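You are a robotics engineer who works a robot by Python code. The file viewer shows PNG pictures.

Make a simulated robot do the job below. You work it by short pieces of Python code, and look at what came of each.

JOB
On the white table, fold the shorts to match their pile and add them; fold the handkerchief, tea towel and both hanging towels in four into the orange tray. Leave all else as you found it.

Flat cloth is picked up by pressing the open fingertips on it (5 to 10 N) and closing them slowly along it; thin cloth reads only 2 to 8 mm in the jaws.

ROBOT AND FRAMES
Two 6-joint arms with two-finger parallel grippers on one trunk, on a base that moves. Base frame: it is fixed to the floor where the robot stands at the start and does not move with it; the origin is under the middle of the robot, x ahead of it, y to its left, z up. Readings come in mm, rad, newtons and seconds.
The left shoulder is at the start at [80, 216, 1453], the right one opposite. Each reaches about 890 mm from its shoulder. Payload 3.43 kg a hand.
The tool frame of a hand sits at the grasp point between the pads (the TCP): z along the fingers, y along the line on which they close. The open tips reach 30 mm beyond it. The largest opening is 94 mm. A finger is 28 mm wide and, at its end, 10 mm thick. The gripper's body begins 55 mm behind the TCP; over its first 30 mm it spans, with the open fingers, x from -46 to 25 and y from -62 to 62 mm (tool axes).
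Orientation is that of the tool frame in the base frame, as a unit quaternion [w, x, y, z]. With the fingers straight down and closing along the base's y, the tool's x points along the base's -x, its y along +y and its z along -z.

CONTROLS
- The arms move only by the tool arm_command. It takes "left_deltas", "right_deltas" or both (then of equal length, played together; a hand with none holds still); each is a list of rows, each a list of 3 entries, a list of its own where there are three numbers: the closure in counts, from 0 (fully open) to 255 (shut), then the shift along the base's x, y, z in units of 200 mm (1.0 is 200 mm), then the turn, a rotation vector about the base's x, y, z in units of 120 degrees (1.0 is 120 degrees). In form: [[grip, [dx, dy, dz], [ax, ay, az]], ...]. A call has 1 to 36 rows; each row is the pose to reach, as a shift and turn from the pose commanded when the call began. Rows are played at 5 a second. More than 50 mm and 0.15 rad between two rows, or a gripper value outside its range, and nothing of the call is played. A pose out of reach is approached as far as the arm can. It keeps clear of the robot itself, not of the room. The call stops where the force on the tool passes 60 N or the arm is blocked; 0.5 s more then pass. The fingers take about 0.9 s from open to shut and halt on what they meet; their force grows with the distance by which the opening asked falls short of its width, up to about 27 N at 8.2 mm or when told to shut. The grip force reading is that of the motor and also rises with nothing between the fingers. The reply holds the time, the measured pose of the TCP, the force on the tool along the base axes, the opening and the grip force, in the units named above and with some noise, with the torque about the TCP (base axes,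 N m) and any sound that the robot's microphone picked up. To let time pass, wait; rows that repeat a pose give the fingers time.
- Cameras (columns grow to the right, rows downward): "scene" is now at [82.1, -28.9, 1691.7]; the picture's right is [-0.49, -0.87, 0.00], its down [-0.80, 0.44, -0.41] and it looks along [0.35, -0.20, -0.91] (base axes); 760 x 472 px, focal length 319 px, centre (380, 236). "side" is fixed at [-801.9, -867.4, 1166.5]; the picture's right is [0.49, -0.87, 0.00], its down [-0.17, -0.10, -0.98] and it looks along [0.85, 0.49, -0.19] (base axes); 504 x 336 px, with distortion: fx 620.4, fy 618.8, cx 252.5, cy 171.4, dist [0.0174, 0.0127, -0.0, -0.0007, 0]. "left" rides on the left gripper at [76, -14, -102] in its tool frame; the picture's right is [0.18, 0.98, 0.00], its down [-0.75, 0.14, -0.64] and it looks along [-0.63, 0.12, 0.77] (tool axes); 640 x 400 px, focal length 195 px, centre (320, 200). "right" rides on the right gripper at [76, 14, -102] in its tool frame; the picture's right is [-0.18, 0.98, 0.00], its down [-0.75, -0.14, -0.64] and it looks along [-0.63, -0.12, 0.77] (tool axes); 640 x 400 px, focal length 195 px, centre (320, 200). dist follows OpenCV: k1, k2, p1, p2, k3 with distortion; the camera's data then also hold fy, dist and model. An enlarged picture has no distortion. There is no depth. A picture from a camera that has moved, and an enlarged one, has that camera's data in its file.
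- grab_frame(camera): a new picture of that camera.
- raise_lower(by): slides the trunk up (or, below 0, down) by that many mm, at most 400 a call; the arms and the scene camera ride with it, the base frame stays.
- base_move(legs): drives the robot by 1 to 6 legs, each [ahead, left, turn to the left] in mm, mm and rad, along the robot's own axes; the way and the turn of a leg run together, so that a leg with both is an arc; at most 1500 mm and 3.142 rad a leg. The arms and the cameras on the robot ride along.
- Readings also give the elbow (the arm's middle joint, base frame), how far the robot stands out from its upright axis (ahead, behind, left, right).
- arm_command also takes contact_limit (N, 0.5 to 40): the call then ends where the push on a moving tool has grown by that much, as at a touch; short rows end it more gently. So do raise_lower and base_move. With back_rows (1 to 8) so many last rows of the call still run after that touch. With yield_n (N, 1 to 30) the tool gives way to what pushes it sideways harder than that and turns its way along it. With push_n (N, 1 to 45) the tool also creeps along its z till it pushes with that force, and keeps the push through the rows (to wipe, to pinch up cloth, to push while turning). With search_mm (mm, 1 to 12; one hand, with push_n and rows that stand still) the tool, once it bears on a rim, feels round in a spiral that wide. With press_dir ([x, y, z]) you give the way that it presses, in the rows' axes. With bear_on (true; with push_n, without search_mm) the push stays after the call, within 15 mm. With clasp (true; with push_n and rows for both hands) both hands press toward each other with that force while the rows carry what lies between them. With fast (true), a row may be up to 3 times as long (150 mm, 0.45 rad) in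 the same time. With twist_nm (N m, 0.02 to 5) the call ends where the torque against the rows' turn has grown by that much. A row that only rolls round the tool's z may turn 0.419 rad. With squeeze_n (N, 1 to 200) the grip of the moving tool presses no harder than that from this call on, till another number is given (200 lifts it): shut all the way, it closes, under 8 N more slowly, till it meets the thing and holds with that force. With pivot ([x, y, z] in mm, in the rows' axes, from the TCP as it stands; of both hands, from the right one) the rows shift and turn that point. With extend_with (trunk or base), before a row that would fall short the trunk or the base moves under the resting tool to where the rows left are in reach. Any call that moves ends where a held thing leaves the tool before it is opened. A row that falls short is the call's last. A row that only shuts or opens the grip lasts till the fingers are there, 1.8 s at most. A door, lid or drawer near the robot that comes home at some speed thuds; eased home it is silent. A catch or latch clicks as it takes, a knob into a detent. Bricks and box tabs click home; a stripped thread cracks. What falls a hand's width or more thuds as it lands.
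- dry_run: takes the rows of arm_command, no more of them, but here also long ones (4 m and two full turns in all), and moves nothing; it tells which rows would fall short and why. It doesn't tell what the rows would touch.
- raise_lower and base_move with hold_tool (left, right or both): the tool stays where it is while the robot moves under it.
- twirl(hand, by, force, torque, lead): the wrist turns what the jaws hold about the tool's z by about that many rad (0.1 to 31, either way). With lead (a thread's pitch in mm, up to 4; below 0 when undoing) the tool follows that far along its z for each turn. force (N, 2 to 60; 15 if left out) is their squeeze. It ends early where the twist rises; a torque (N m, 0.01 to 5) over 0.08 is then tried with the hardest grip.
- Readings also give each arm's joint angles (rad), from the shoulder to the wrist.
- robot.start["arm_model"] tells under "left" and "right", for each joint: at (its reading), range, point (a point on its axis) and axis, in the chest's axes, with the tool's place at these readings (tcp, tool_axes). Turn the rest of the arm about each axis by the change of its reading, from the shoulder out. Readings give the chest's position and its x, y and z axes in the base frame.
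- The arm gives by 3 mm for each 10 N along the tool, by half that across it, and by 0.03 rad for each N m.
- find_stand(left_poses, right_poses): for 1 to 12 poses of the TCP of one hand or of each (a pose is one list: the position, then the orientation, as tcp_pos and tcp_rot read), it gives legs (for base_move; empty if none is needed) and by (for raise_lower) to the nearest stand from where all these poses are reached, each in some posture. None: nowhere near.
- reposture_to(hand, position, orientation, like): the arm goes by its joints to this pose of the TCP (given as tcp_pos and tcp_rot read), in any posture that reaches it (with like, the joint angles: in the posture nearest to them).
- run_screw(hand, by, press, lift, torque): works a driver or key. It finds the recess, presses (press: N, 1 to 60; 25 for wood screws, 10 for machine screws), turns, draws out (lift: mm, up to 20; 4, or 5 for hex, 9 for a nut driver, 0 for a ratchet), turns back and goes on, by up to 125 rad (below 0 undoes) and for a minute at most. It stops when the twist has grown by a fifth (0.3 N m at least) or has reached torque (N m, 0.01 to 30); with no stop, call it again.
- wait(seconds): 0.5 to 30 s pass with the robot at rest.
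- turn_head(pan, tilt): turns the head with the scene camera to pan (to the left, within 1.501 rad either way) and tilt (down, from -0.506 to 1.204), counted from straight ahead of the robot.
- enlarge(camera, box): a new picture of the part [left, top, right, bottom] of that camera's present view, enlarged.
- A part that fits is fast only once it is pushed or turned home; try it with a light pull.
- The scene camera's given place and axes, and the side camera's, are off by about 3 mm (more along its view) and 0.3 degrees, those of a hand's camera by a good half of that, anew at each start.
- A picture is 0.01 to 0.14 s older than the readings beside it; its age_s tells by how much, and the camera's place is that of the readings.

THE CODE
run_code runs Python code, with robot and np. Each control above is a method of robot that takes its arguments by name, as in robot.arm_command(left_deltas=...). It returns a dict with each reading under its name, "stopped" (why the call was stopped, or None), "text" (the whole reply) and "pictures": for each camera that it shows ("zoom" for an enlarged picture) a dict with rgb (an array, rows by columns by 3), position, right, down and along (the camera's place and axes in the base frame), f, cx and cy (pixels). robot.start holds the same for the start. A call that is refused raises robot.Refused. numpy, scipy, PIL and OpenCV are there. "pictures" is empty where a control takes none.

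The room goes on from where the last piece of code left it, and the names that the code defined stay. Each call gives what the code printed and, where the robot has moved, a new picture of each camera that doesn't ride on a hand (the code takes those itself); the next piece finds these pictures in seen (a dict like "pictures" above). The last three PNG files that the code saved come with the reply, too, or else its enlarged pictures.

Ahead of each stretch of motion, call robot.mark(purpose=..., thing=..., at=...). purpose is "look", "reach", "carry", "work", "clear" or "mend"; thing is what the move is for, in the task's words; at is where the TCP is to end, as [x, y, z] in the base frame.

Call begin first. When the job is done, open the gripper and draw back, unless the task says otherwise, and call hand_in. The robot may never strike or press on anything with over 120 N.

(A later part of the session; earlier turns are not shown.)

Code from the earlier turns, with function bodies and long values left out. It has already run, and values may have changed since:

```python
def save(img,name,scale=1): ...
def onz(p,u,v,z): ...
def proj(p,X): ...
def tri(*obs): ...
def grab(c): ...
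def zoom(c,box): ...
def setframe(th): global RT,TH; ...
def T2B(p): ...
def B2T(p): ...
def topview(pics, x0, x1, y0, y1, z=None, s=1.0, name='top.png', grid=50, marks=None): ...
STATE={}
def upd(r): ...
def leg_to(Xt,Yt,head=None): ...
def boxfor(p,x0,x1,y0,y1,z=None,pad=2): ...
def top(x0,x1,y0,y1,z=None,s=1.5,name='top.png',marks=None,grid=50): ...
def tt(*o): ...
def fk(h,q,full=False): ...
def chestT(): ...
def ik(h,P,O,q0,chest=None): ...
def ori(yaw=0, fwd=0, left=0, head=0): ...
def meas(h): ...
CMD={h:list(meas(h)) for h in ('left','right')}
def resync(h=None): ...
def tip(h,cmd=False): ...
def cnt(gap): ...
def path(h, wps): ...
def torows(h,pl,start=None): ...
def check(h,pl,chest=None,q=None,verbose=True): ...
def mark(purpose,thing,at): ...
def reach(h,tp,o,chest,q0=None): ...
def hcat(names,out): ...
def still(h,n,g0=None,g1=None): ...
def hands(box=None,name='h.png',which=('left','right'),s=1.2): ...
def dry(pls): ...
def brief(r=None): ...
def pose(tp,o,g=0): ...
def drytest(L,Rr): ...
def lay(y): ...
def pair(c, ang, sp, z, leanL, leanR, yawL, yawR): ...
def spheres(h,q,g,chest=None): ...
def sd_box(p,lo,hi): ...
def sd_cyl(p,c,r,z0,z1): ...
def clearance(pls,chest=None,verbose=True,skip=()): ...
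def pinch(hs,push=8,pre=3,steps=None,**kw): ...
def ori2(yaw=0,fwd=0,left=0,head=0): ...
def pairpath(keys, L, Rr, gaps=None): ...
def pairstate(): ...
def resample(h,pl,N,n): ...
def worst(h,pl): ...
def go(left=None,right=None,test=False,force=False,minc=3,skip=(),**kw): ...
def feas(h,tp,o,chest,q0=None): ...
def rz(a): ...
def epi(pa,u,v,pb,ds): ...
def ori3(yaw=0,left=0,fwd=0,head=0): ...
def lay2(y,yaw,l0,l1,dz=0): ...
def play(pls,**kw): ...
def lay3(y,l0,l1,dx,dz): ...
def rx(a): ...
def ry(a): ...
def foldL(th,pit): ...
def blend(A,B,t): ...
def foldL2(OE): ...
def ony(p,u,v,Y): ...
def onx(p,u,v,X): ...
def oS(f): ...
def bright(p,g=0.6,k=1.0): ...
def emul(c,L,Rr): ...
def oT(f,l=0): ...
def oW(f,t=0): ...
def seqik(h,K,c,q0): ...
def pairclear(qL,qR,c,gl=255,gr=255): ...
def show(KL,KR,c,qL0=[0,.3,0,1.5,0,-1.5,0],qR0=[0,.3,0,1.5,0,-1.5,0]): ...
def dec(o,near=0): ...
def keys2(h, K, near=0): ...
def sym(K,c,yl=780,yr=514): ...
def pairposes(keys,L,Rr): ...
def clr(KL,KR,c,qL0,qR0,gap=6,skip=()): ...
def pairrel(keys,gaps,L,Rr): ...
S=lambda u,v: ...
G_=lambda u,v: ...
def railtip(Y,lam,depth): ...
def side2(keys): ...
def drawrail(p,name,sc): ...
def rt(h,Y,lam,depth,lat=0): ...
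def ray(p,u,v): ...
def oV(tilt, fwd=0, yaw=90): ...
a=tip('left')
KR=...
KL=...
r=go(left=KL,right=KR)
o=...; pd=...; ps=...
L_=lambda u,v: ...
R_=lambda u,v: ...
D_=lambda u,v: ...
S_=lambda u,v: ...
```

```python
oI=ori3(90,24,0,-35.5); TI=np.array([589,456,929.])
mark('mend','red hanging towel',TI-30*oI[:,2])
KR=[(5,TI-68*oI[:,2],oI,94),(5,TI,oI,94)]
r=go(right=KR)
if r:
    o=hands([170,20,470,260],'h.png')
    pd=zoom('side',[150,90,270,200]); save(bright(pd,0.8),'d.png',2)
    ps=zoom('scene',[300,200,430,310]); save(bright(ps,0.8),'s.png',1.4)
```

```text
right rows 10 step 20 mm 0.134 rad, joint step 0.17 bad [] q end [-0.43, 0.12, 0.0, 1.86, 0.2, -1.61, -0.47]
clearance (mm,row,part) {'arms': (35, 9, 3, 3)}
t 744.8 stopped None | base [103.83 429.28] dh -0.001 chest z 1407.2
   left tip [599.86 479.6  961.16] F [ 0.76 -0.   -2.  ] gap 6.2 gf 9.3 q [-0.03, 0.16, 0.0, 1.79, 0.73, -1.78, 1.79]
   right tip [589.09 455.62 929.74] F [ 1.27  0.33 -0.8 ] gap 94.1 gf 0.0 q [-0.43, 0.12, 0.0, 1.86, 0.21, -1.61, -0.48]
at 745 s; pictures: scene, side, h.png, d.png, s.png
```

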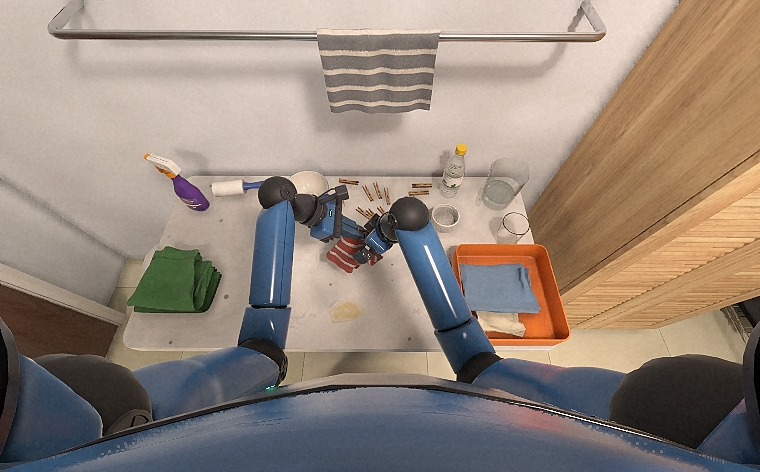

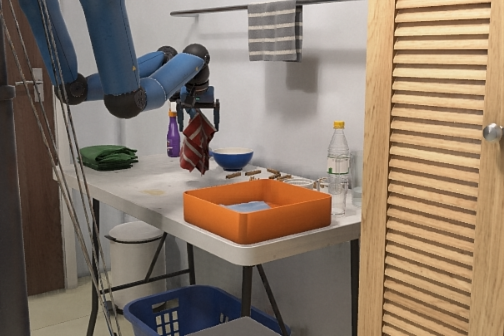

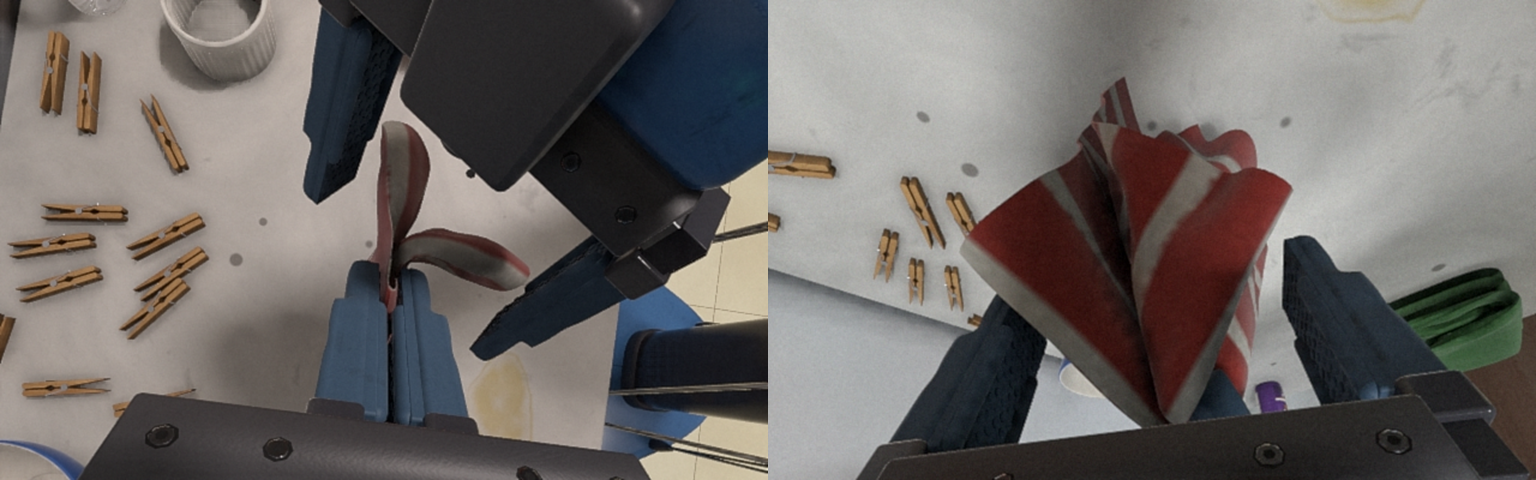

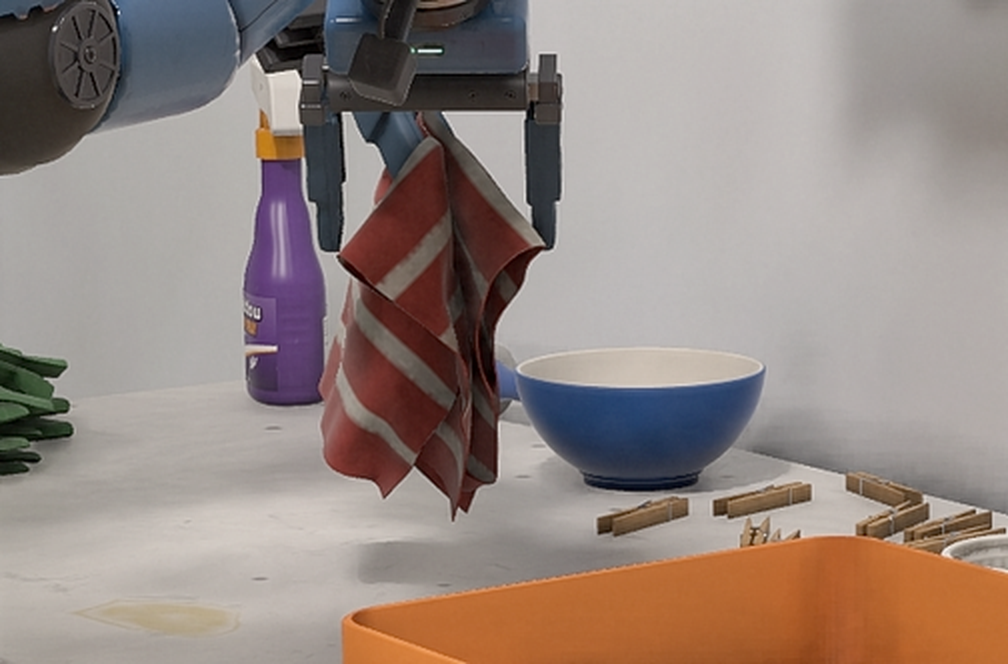

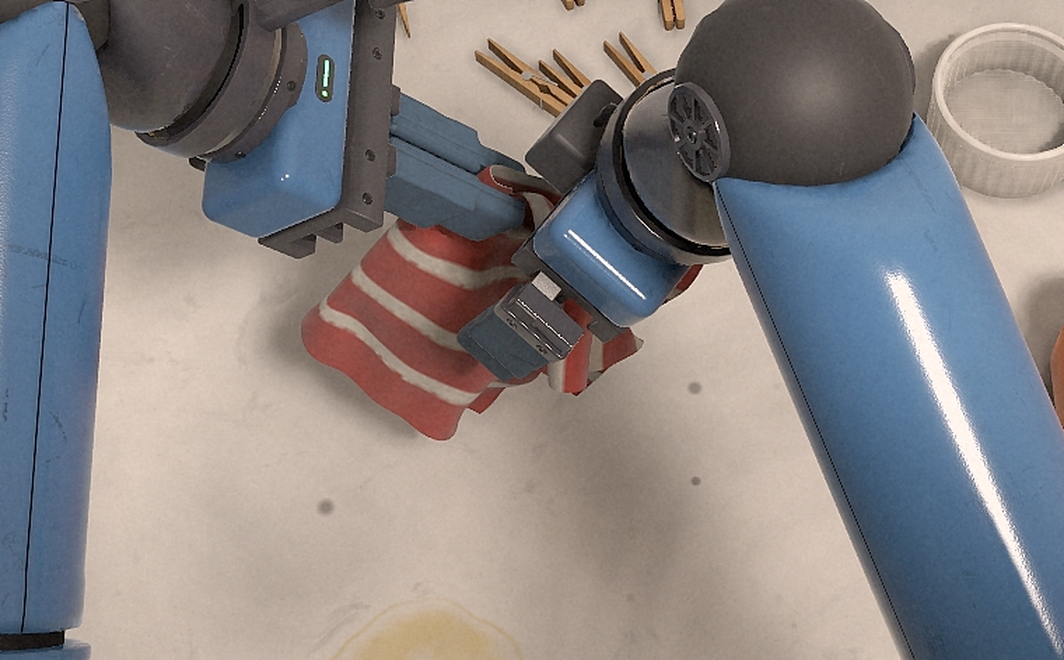

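```python
oF_=ori3(90,33,0,4); TF=np.array([602,450,929.])
KR=[(4,[594,452,929],ori3(90,27,0,-20),74),(4,[599,449,929],ori3(90,31,0,-4),48),(3,TF,oF_,26)]
r=go(right=KR)
if r:
    o=hands([170,20,470,260],'h.png')
    pd=zoom('side',[150,90,270,200]); save(bright(pd,0.8),'d.png',2)
    ps=zoom('scene',[300,200,430,310]); save(bright(ps,0.8),'s.png',1.4)
```

```text
right rows 11 step 3 mm 0.072 rad, joint step 0.08 bad [] q end [-0.24, 0.25, 0.0, 1.62, 0.58, -1.74, -1.26]
clearance (mm,row,part) {'arms': (30, 10, 6, 6)}
t 747.6 stopped None | base [103.83 429.28] dh -0.001 chest z 1407.2
   left tip [599.86 479.6  961.06] F [ 0.71 -0.13 -2.1 ] gap 6.2 gf 9.8 q [-0.03, 0.16, 0.0, 1.79, 0.73, -1.78, 1.79]
   right tip [602.58 450.27 929.05] F [ 0.5  0.1 -1.1] gap 24.7 gf 0.0 q [-0.25, 0.26, 0.0, 1.62, 0.58, -1.74, -1.26]
at 748 s; pictures: scene, side, h.png, d.png, s.png
```

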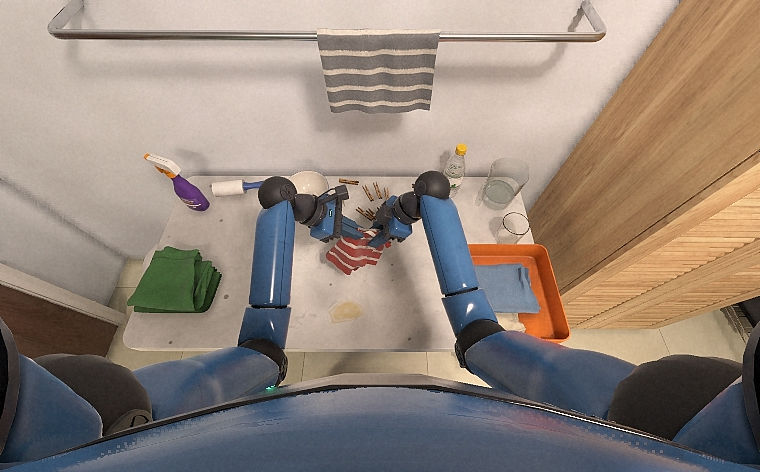

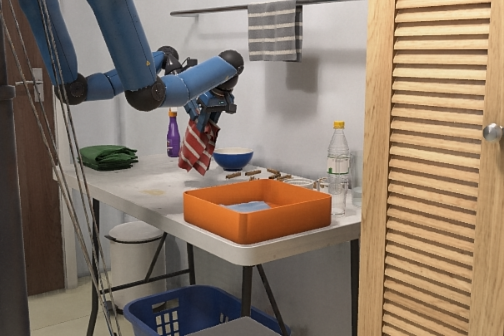

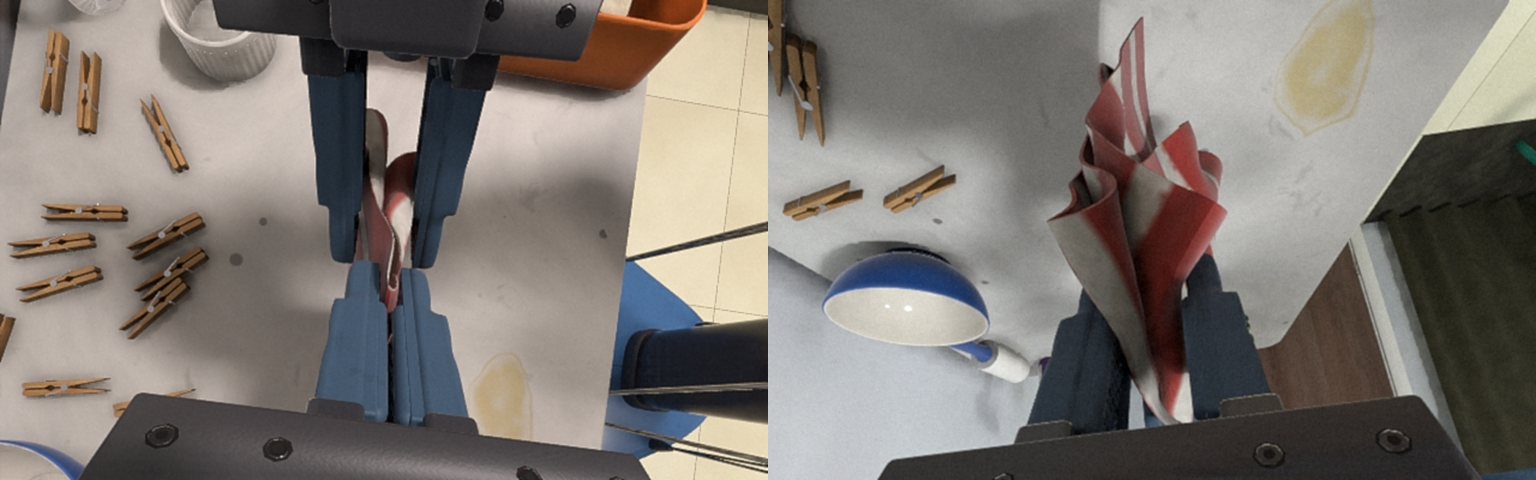

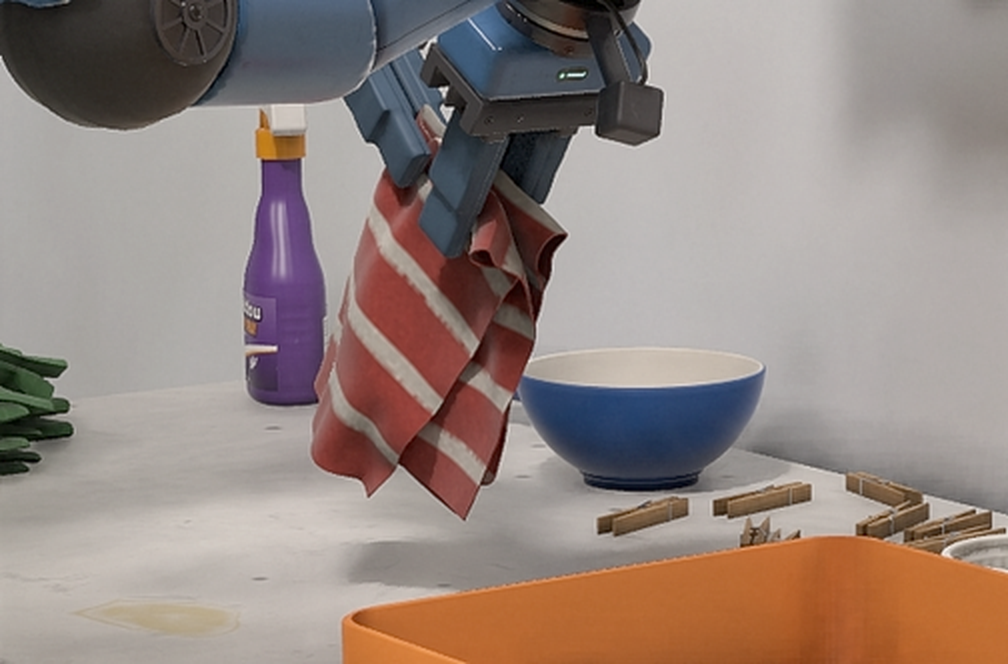

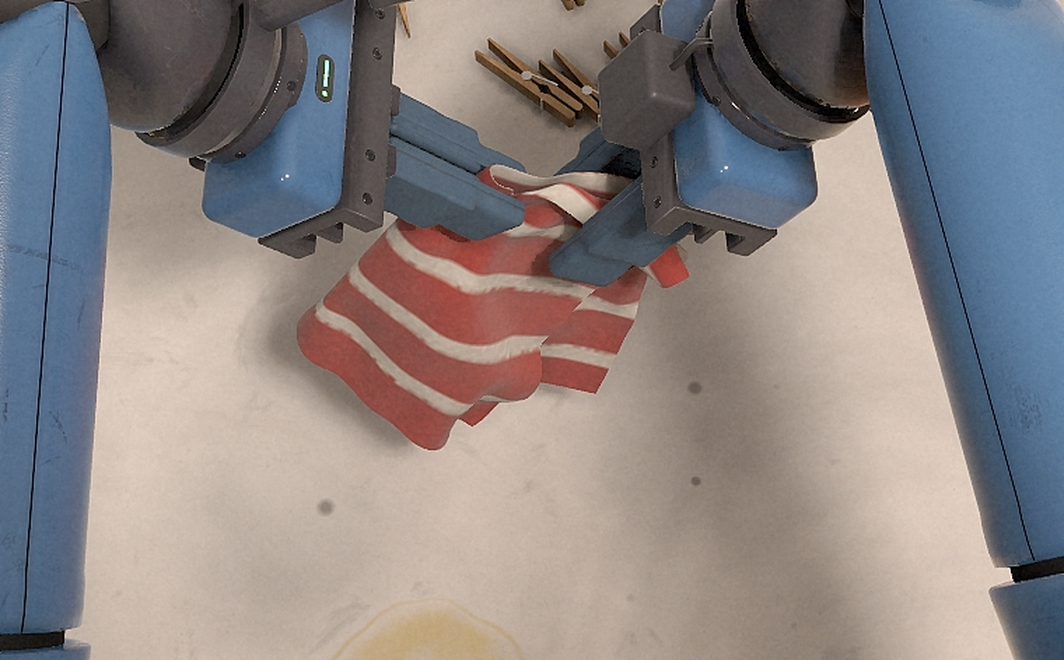

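```python
pl_=zoom('left',[275,80,375,220]); save(bright(pl_,0.7),'l.png',1.4)
pr_=zoom('right',[255,20,395,240]); save(bright(pr_,0.7),'r.png',1.4); hcat(['l.png','r.png'],'h.png')
pd=zoom('side',[170,105,235,180]); save(bright(pd,0.7),'d.png',2.2)
ps=zoom('scene',[322,222,402,280]); save(bright(ps,0.8),'s.png',1.4)
```

```text
at 748 s; pictures: h.png, d.png, s.png
```

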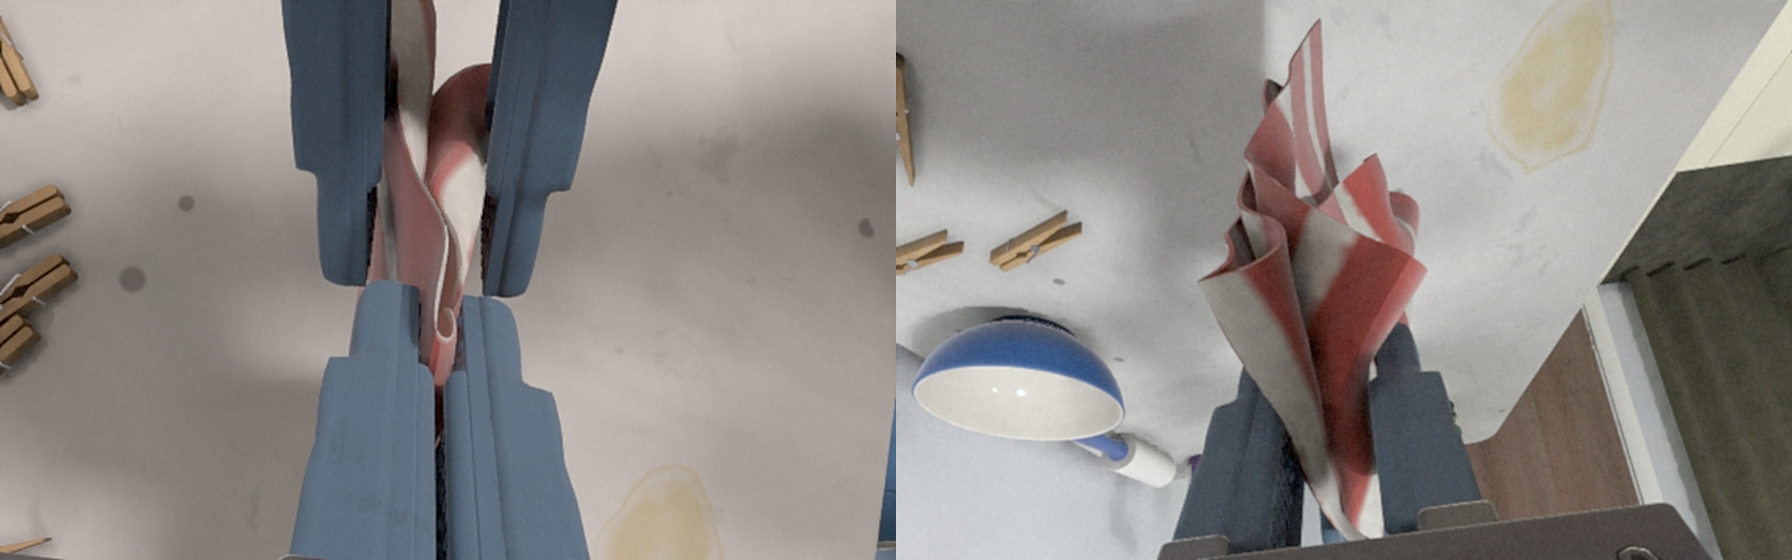

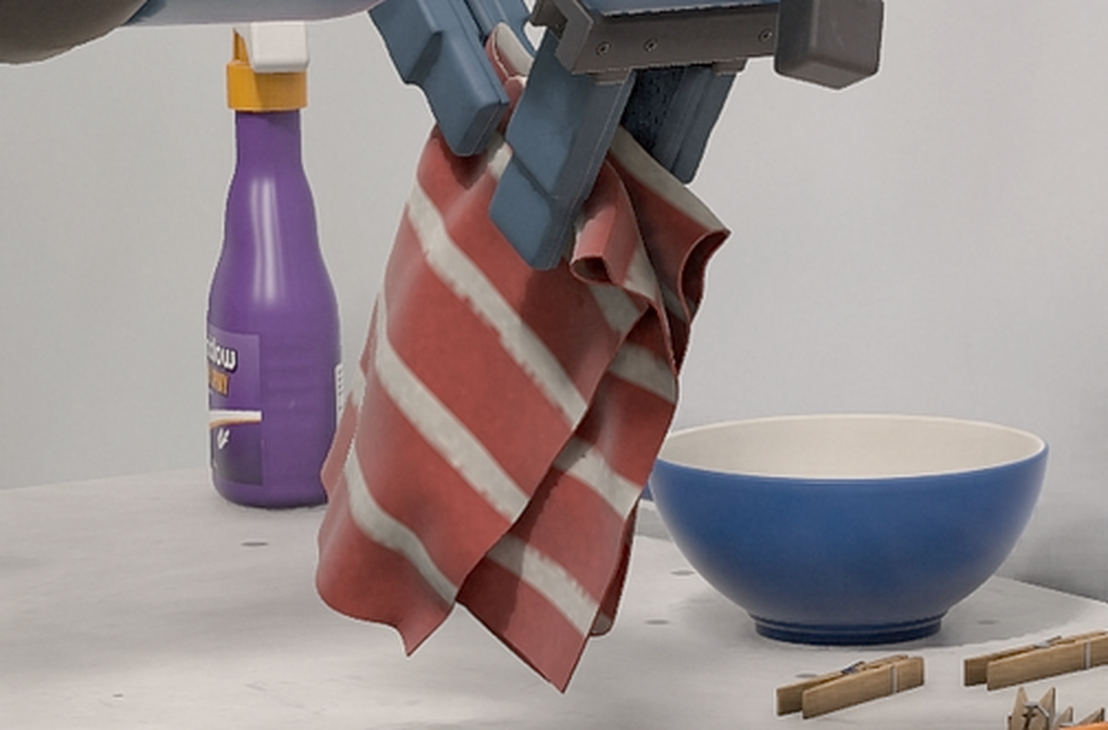

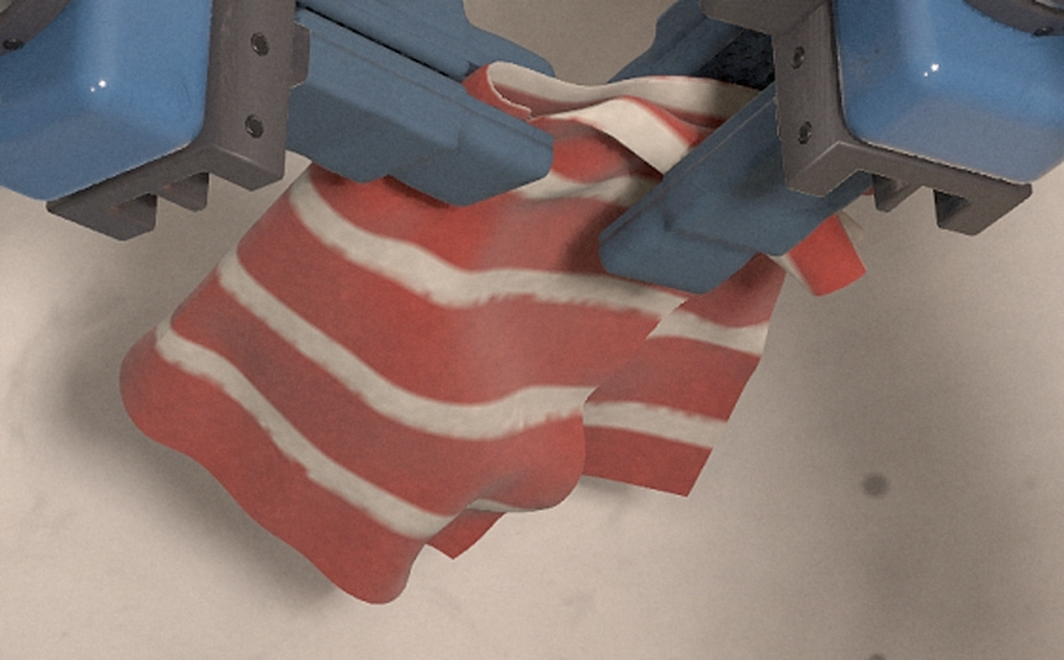

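```python
mark('mend','red hanging towel',[598,395,872])
t0=tip('right'); oR=CMD['right'][1]
KR=[(3,t0-45*oR[:,2],None,34),(5,[600,355,930],oV(55,8),34),(5,[596,365,872],oV(82,6),32)]
KL=[(3,None,None,None),(10,[603,490,1040],oV(-44,12),None)]
r=go(left=KL,right=KR)
if r:
    o=hands([170,20,470,260],'h.png')
    pd=zoom('side',[150,70,270,180]); save(bright(pd,0.8),'d.png',2)
    ps=zoom('scene',[300,200,430,310]); save(bright(ps,0.8),'s.png',1.4)
```

```text
left rows 13 step 13 mm 0.014 rad, joint step 0.03 bad [] q end [0.01, 0.18, 0.0, 1.99, 0.81, -1.85, 1.84]
right rows 13 step 23 mm 0.095 rad, joint step 0.23 bad [] q end [0.2, 0.31, 0.0, 0.81, 1.36, -1.68, -2.14]
clearance (mm,row,part) {'arms': (24, 0, 6, 6), 'r:tray': (-14, 12, 4)}
NOT MOVED
at 748 s; pictures: scene, side
```

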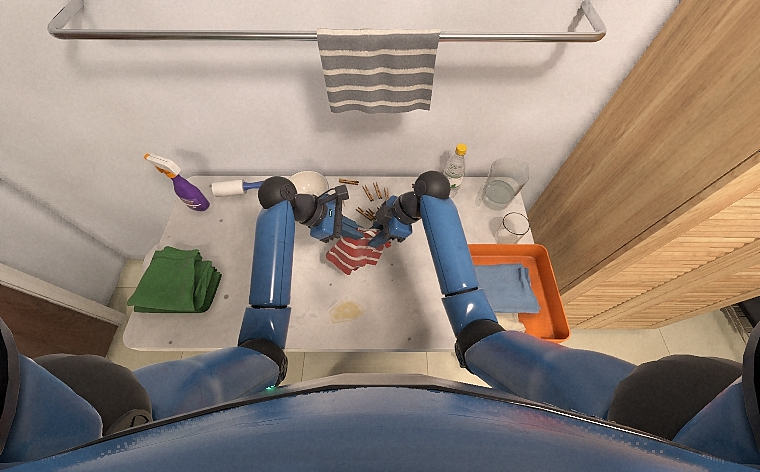

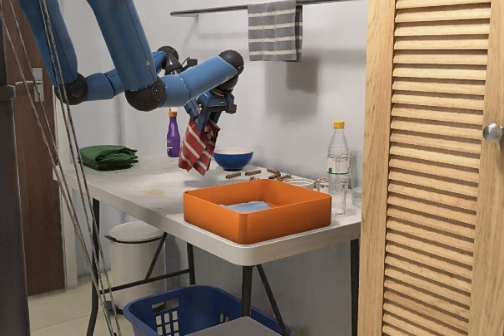

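```python
mark('mend','red hanging towel',[595,440,905])
KR=[(3,t0-45*oR[:,2],None,34),(5,[598,410,945],oV(55,8),34),(5,[594,465,903],oV(84,6),32)]
KL=[(3,None,None,None),(10,[608,580,1068],oV(-46,14),None)]
r=go(left=KL,right=KR)
if r:
    o=hands([170,20,470,260],'h.png')
    pd=zoom('side',[130,60,250,170]); save(bright(pd,0.8),'d.png',2)
    ps=zoom('scene',[250,180,400,310]); save(bright(ps,0.8),'s.png',1.4)
```

```text
left rows 13 step 25 mm 0.018 rad, joint step 0.05 bad [] q end [0.26, 0.23, 0.0, 1.98, 0.95, -1.99, 1.73]
right rows 13 step 21 mm 0.101 rad, joint step 0.18 bad [] q end [-0.04, 0.23, 0.0, 1.02, 1.49, -1.49, -1.99]
clearance (mm,row,part) {'arms': (26, 0, 6, 6)}
t 751.2 stopped None | base [103.83 429.28] dh -0.001 chest z 1407.2
   left tip [ 607.12  579.63 1068.77] F [ 1.56  1.43 -2.3 ] gap 6.2 gf 8.9 q [0.26, 0.24, 0.0, 1.98, 0.96, -2.01, 1.74]
   right tip [593.99 465.01 903.24] F [1.3  0.01 0.8 ] gap 33.6 gf 0.0 q [-0.04, 0.23, 0.0, 1.02, 1.48, -1.49, -1.99]
at 753 s; pictures: scene, side, h.png, d.png, s.png
```

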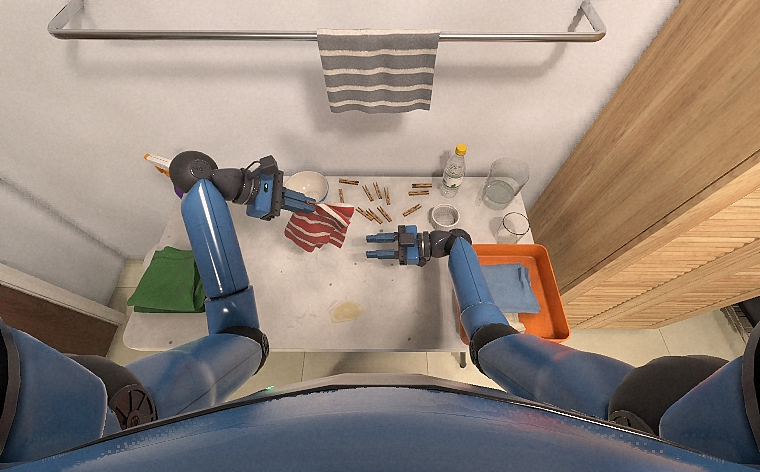

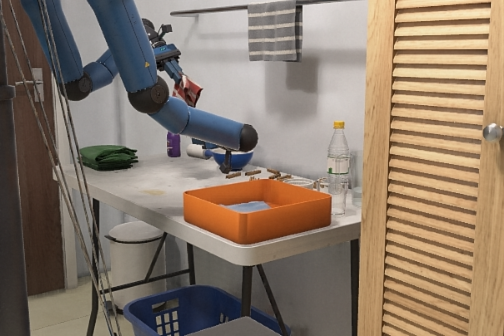

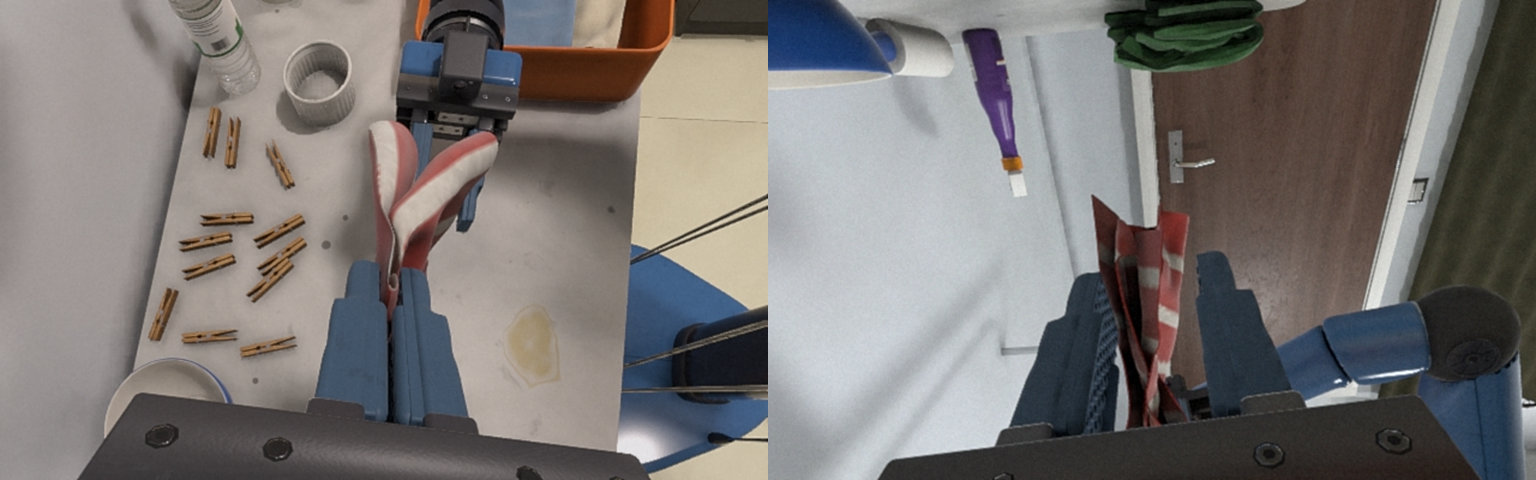

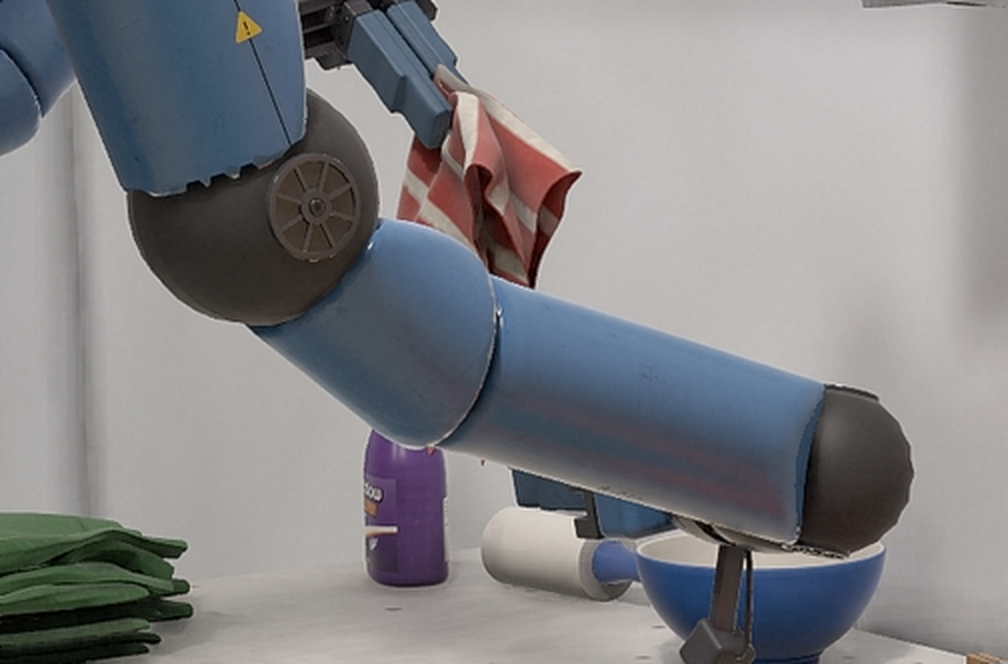

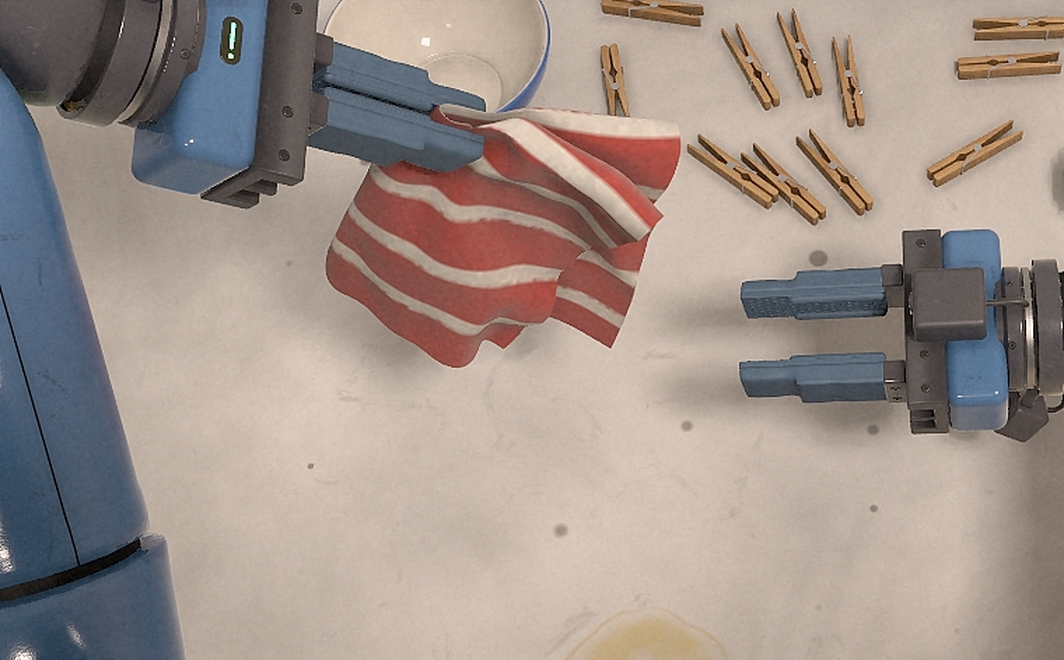

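```python
pr_=zoom('right',[270,110,370,230]); save(bright(pr_,0.7),'r.png',1.6)
ps=zoom('scene',[300,215,360,260]); save(bright(ps,0.8),'s.png',1.4)
pd=zoom('side',[170,125,210,150]); save(bright(pd,0.8),'d.png',1.6)
S0=lambda u,v:(o['right'],(u-768)/1.2,v/1.2)
```

```text
at 753 s; pictures: r.png, s.png, d.png
```

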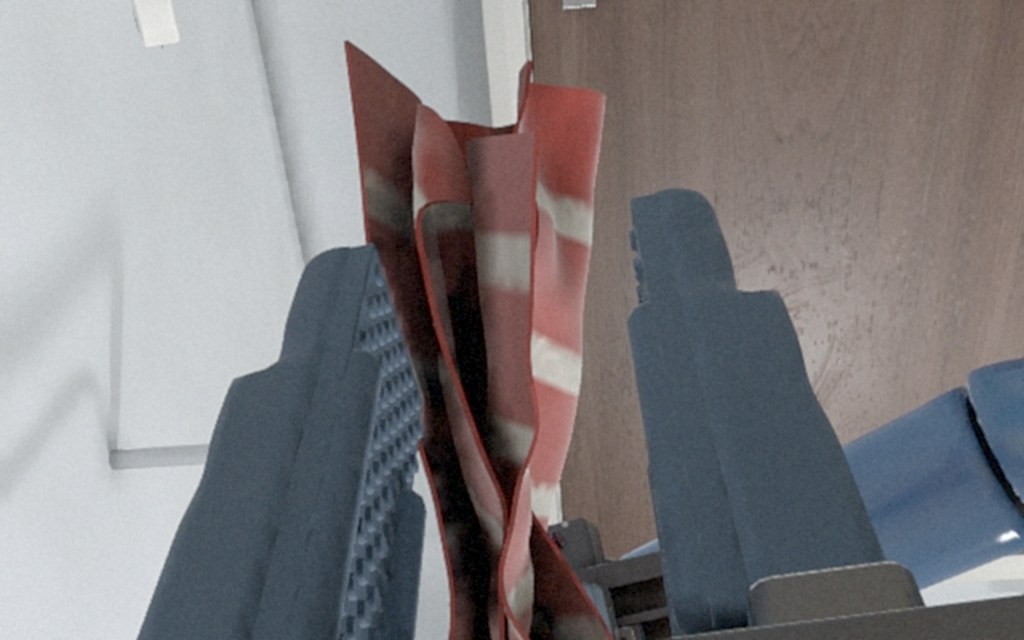

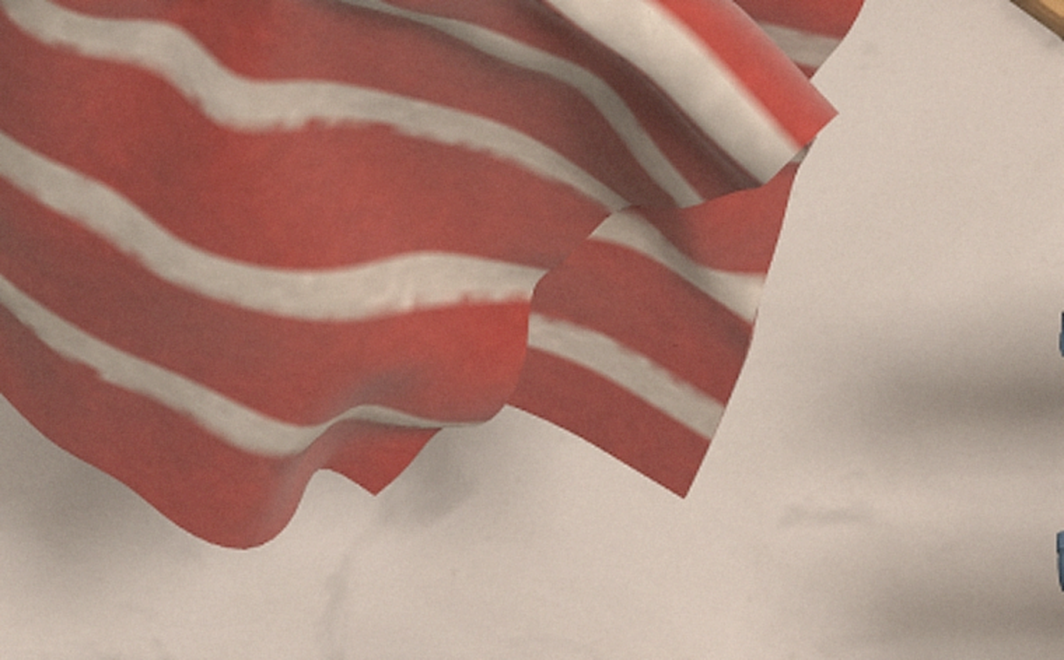

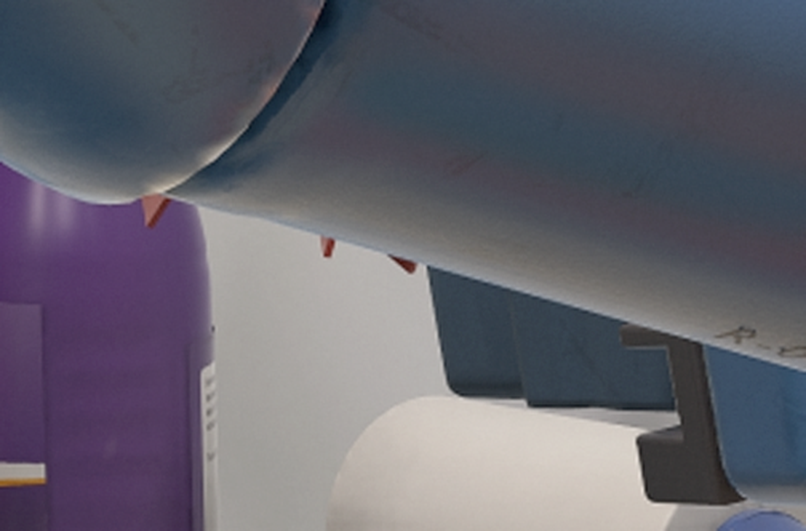

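```python
R_=lambda u,v:(pr_,u/1.6,v/1.6); S_=lambda u,v:(ps,u/1.4,v/1.4); D_=lambda u,v:(pd,u/1.6,v/1.6)
for nm,rr in (('O1',(347,41)),('I1 tuck',(420,104)),('I2',(533,130)),('O2',(528,62)),('O2 bulge',(605,93))):
    print(nm,'| with scene BL',tt(R_(*rr),S_(685,497)),'| scene D',tt(R_(*rr),S_(376,495)))
    for dd in ((150,227),(328,256),(412,273)): print('     side',dd,tt(R_(*rr),D_(*dd)))
print(tt(R_(605,93),S_(245,548)))
```

```text
O1 | with scene BL (array([615.56, 537.14, 873.9 ]), [11.1, 11.1]) | scene D (array([619.63, 592.75, 881.13]), [17.7, 17.7])
     side (150, 227) (array([640.23, 653.01, 892.09]), [10.1, 10.1])
     side (328, 256) (array([635.35, 598.67, 888.13]), [2.6, 2.6])
     side (412, 273) (array([632.75, 572.89, 886.03]), [0.7, 0.7])
I1 tuck | with scene BL (array([605.61, 535.99, 887.39]), [8.3, 8.3]) | scene D (array([607.1 , 590.13, 897.84]), [14.1, 14.1])
     side (150, 227) (array([614.71, 607.68, 899.88]), [11.1, 11.1])
     side (328, 256) (array([614.06, 561.94, 894.78]), [3.5, 3.5])
     side (412, 273) (array([613.48, 540.12, 892.14]), [0.3, 0.3])
I2 | with scene BL (array([591.23, 535.82, 897.83]), [0.2, 0.2]) | scene D (array([589.18, 588.98, 910.61]), [3.7, 3.7])
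     side (150, 227) (array([588.65, 570.54, 902.5 ]), [5.8, 5.8])
     side (328, 256) (array([591.7 , 530.18, 896.99]), [0.7, 0.7])
     side (412, 273) (array([592.95, 510.98, 894.16]), [3.5, 3.5])
O2 | with scene BL (array([593.87, 537.5 , 886.69]), [2.6, 2.6]) | scene D (array([592.47, 592.06, 896.83]), [0.3, 0.3])
     side (150, 227) (array([592.71, 585.05, 895.69]), [0.2, 0.2])
     side (328, 256) (array([594.74, 540.64, 891.17]), [5.8, 5.8])
     side (412, 273) (array([595.53, 519.69, 888.81]), [8.2, 8.2])
O2 bulge | with scene BL (array([583.7 , 536.19, 895.54]), [7.6, 7.6]) | scene D (array([579.76, 589.58, 907.75]), [6.0, 6.0])
     side (150, 227) (array([576.7 , 558.92, 898.84]), [1.5, 1.5])
     side (328, 256) (array([581.3 , 519.17, 893.84]), [6.8, 6.8])
     side (412, 273) (array([583.32, 500.37, 891.25]), [9.1, 9.1])
(array([573.93, 611.38, 910.53]), [0.6, 0.6])
at 753 s; pictures: none, as the robot has not moved
```

```python
oG=oV(86,0)
mark('mend','red hanging towel',[586,530,913])
r=go(right=[(4,[586,518,910],oG,20),(4,[587,560,910],oG,20)])
pr_=zoom('right',[270,110,370,230]); save(bright(pr_,0.7),'r.png',1.6)
ps=zoom('scene',[300,215,360,260]); save(bright(ps,0.8),'s.png',1.4)
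```

```text
right rows 8 step 15 mm 0.028 rad, joint step 0.03 bad [] q end [-0.26, 0.27, 0.0, 0.96, 1.59, -1.3, -1.91]
clearance (mm,row,part) {'arms': (140, 7, 6, 6)}
t 754.8 stopped None | base [103.83 429.28] dh -0.001 chest z 1407.2
   left tip [ 607.52  580.04 1067.97] F [ 1.52  1.52 -0.9 ] gap 6.2 gf 9.4 q [0.26, 0.24, 0.0, 1.98, 0.96, -2.01, 1.74]
   right tip [586.57 560.72 909.93] F [-1.06 -0.56  0.1 ] gap 20.4 gf 0.0 q [-0.27, 0.27, 0.0, 0.96, 1.59, -1.3, -1.91]
at 755 s; pictures: scene, side, r.png, s.png
```

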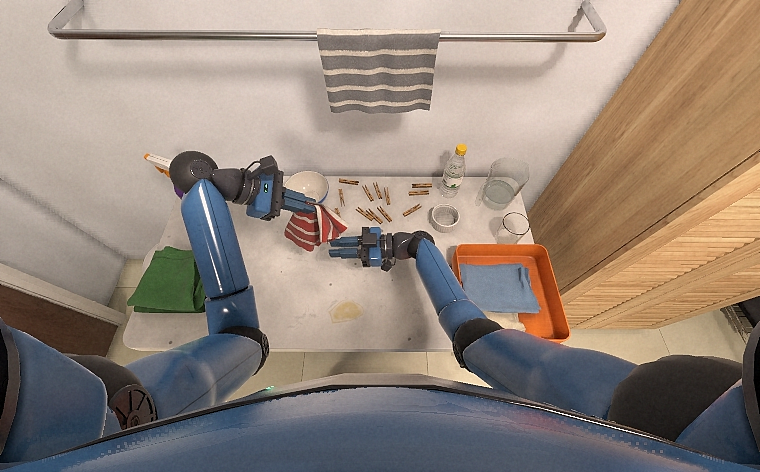

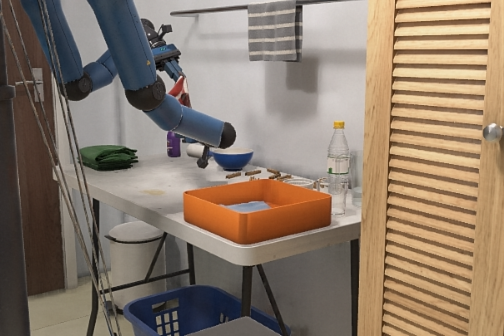

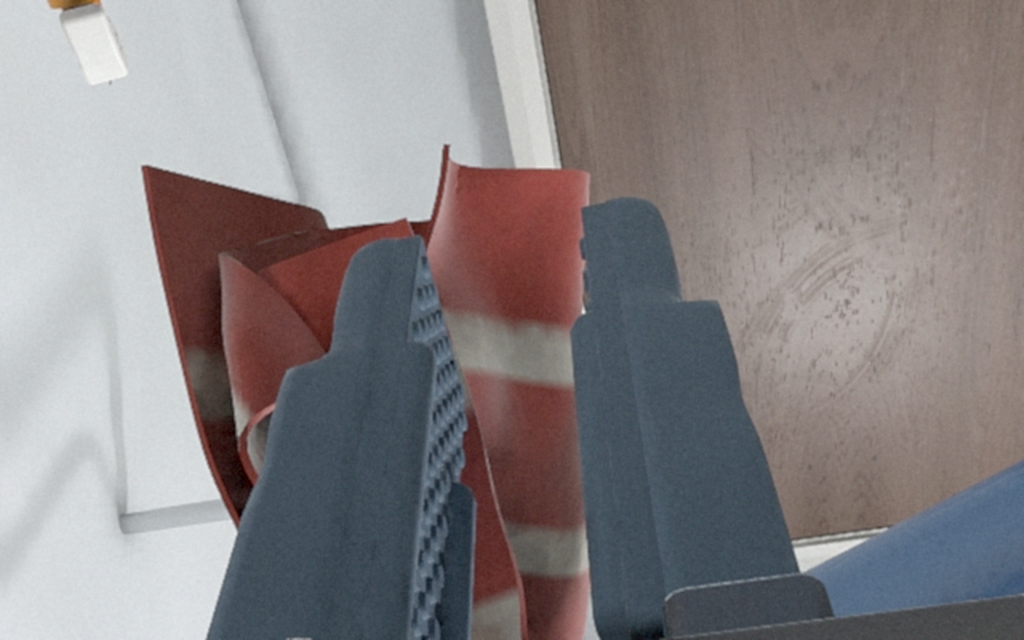

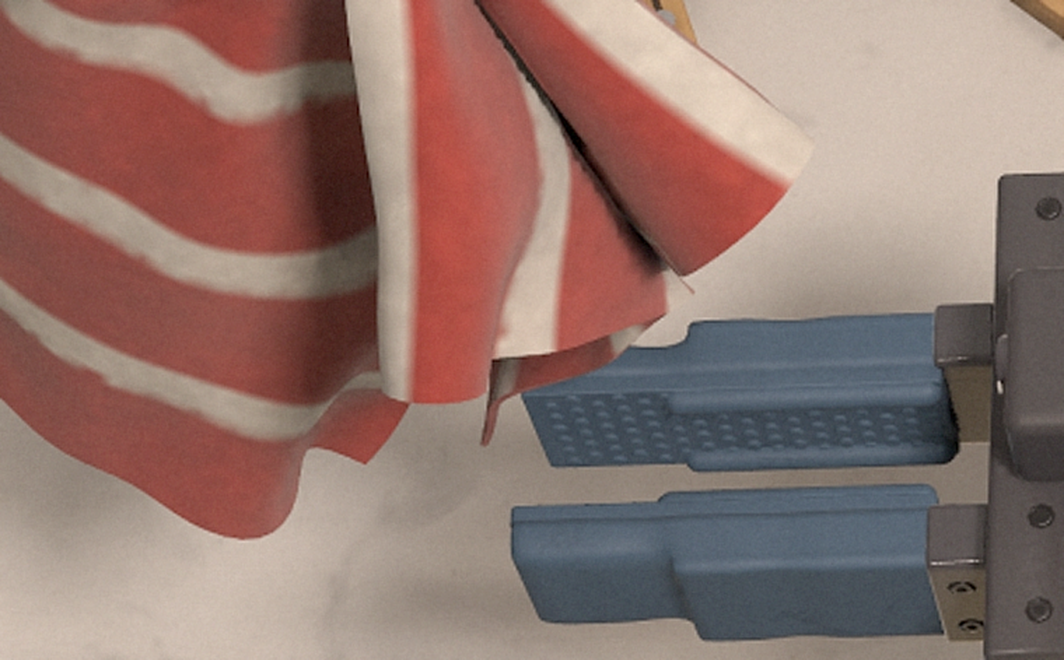

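```python
mark('mend','red hanging towel',[440,505,790])
KR=[(3,[585,495,915],None,24),(6,[570,370,900],oV(50,5),36),(7,[560,310,860],oV(12,4),44),(6,None,None,None)]
KL=[(3,None,None,None),(6,[640,505,960],oV(-42,16),None),(3,[622,490,922],oV(-40,20),None),(4,[545,487,880],oV(-38,26),None),(3,[485,485,820],oV(-36,30),None),(3,[452,485,772],oV(-34,30),None)]
r=go(left=KL,right=KR)
if r:
    o=hands([120,20,520,270],'h.png')
    zz=top(400,740,280,650,z=748,s=2.2,name='top.png')
```

```text
left rows 22 step 31 mm 0.028 rad, joint step 0.10 bad [] q end [-0.18, -0.44, 0.0, 1.73, 0.71, -0.81, 1.22]
right rows 22 step 23 mm 0.106 rad, joint step 0.14 bad [] q end [-0.12, 0.03, 0.0, 1.8, 0.2, -1.72, -1.42]
clearance (mm,row,part) {'arms': (137, 8, 6, 6)}
t 760.9 stopped None | base [103.83 429.28] dh -0.001 chest z 1407.2
   left tip [451.77 485.45 770.92] F [ 2.13 -0.39 -0.2 ] gap 6.2 gf 8.7 q [-0.17, -0.44, 0.0, 1.73, 0.72, -0.82, 1.2]
   right tip [560.08 309.22 859.82] F [ 0.83 -0.41  1.3 ] gap 44.4 gf 0.1 q [-0.13, 0.03, 0.0, 1.8, 0.2, -1.72, -1.41]
at 762 s; pictures: scene, side, h.png, top.png
```

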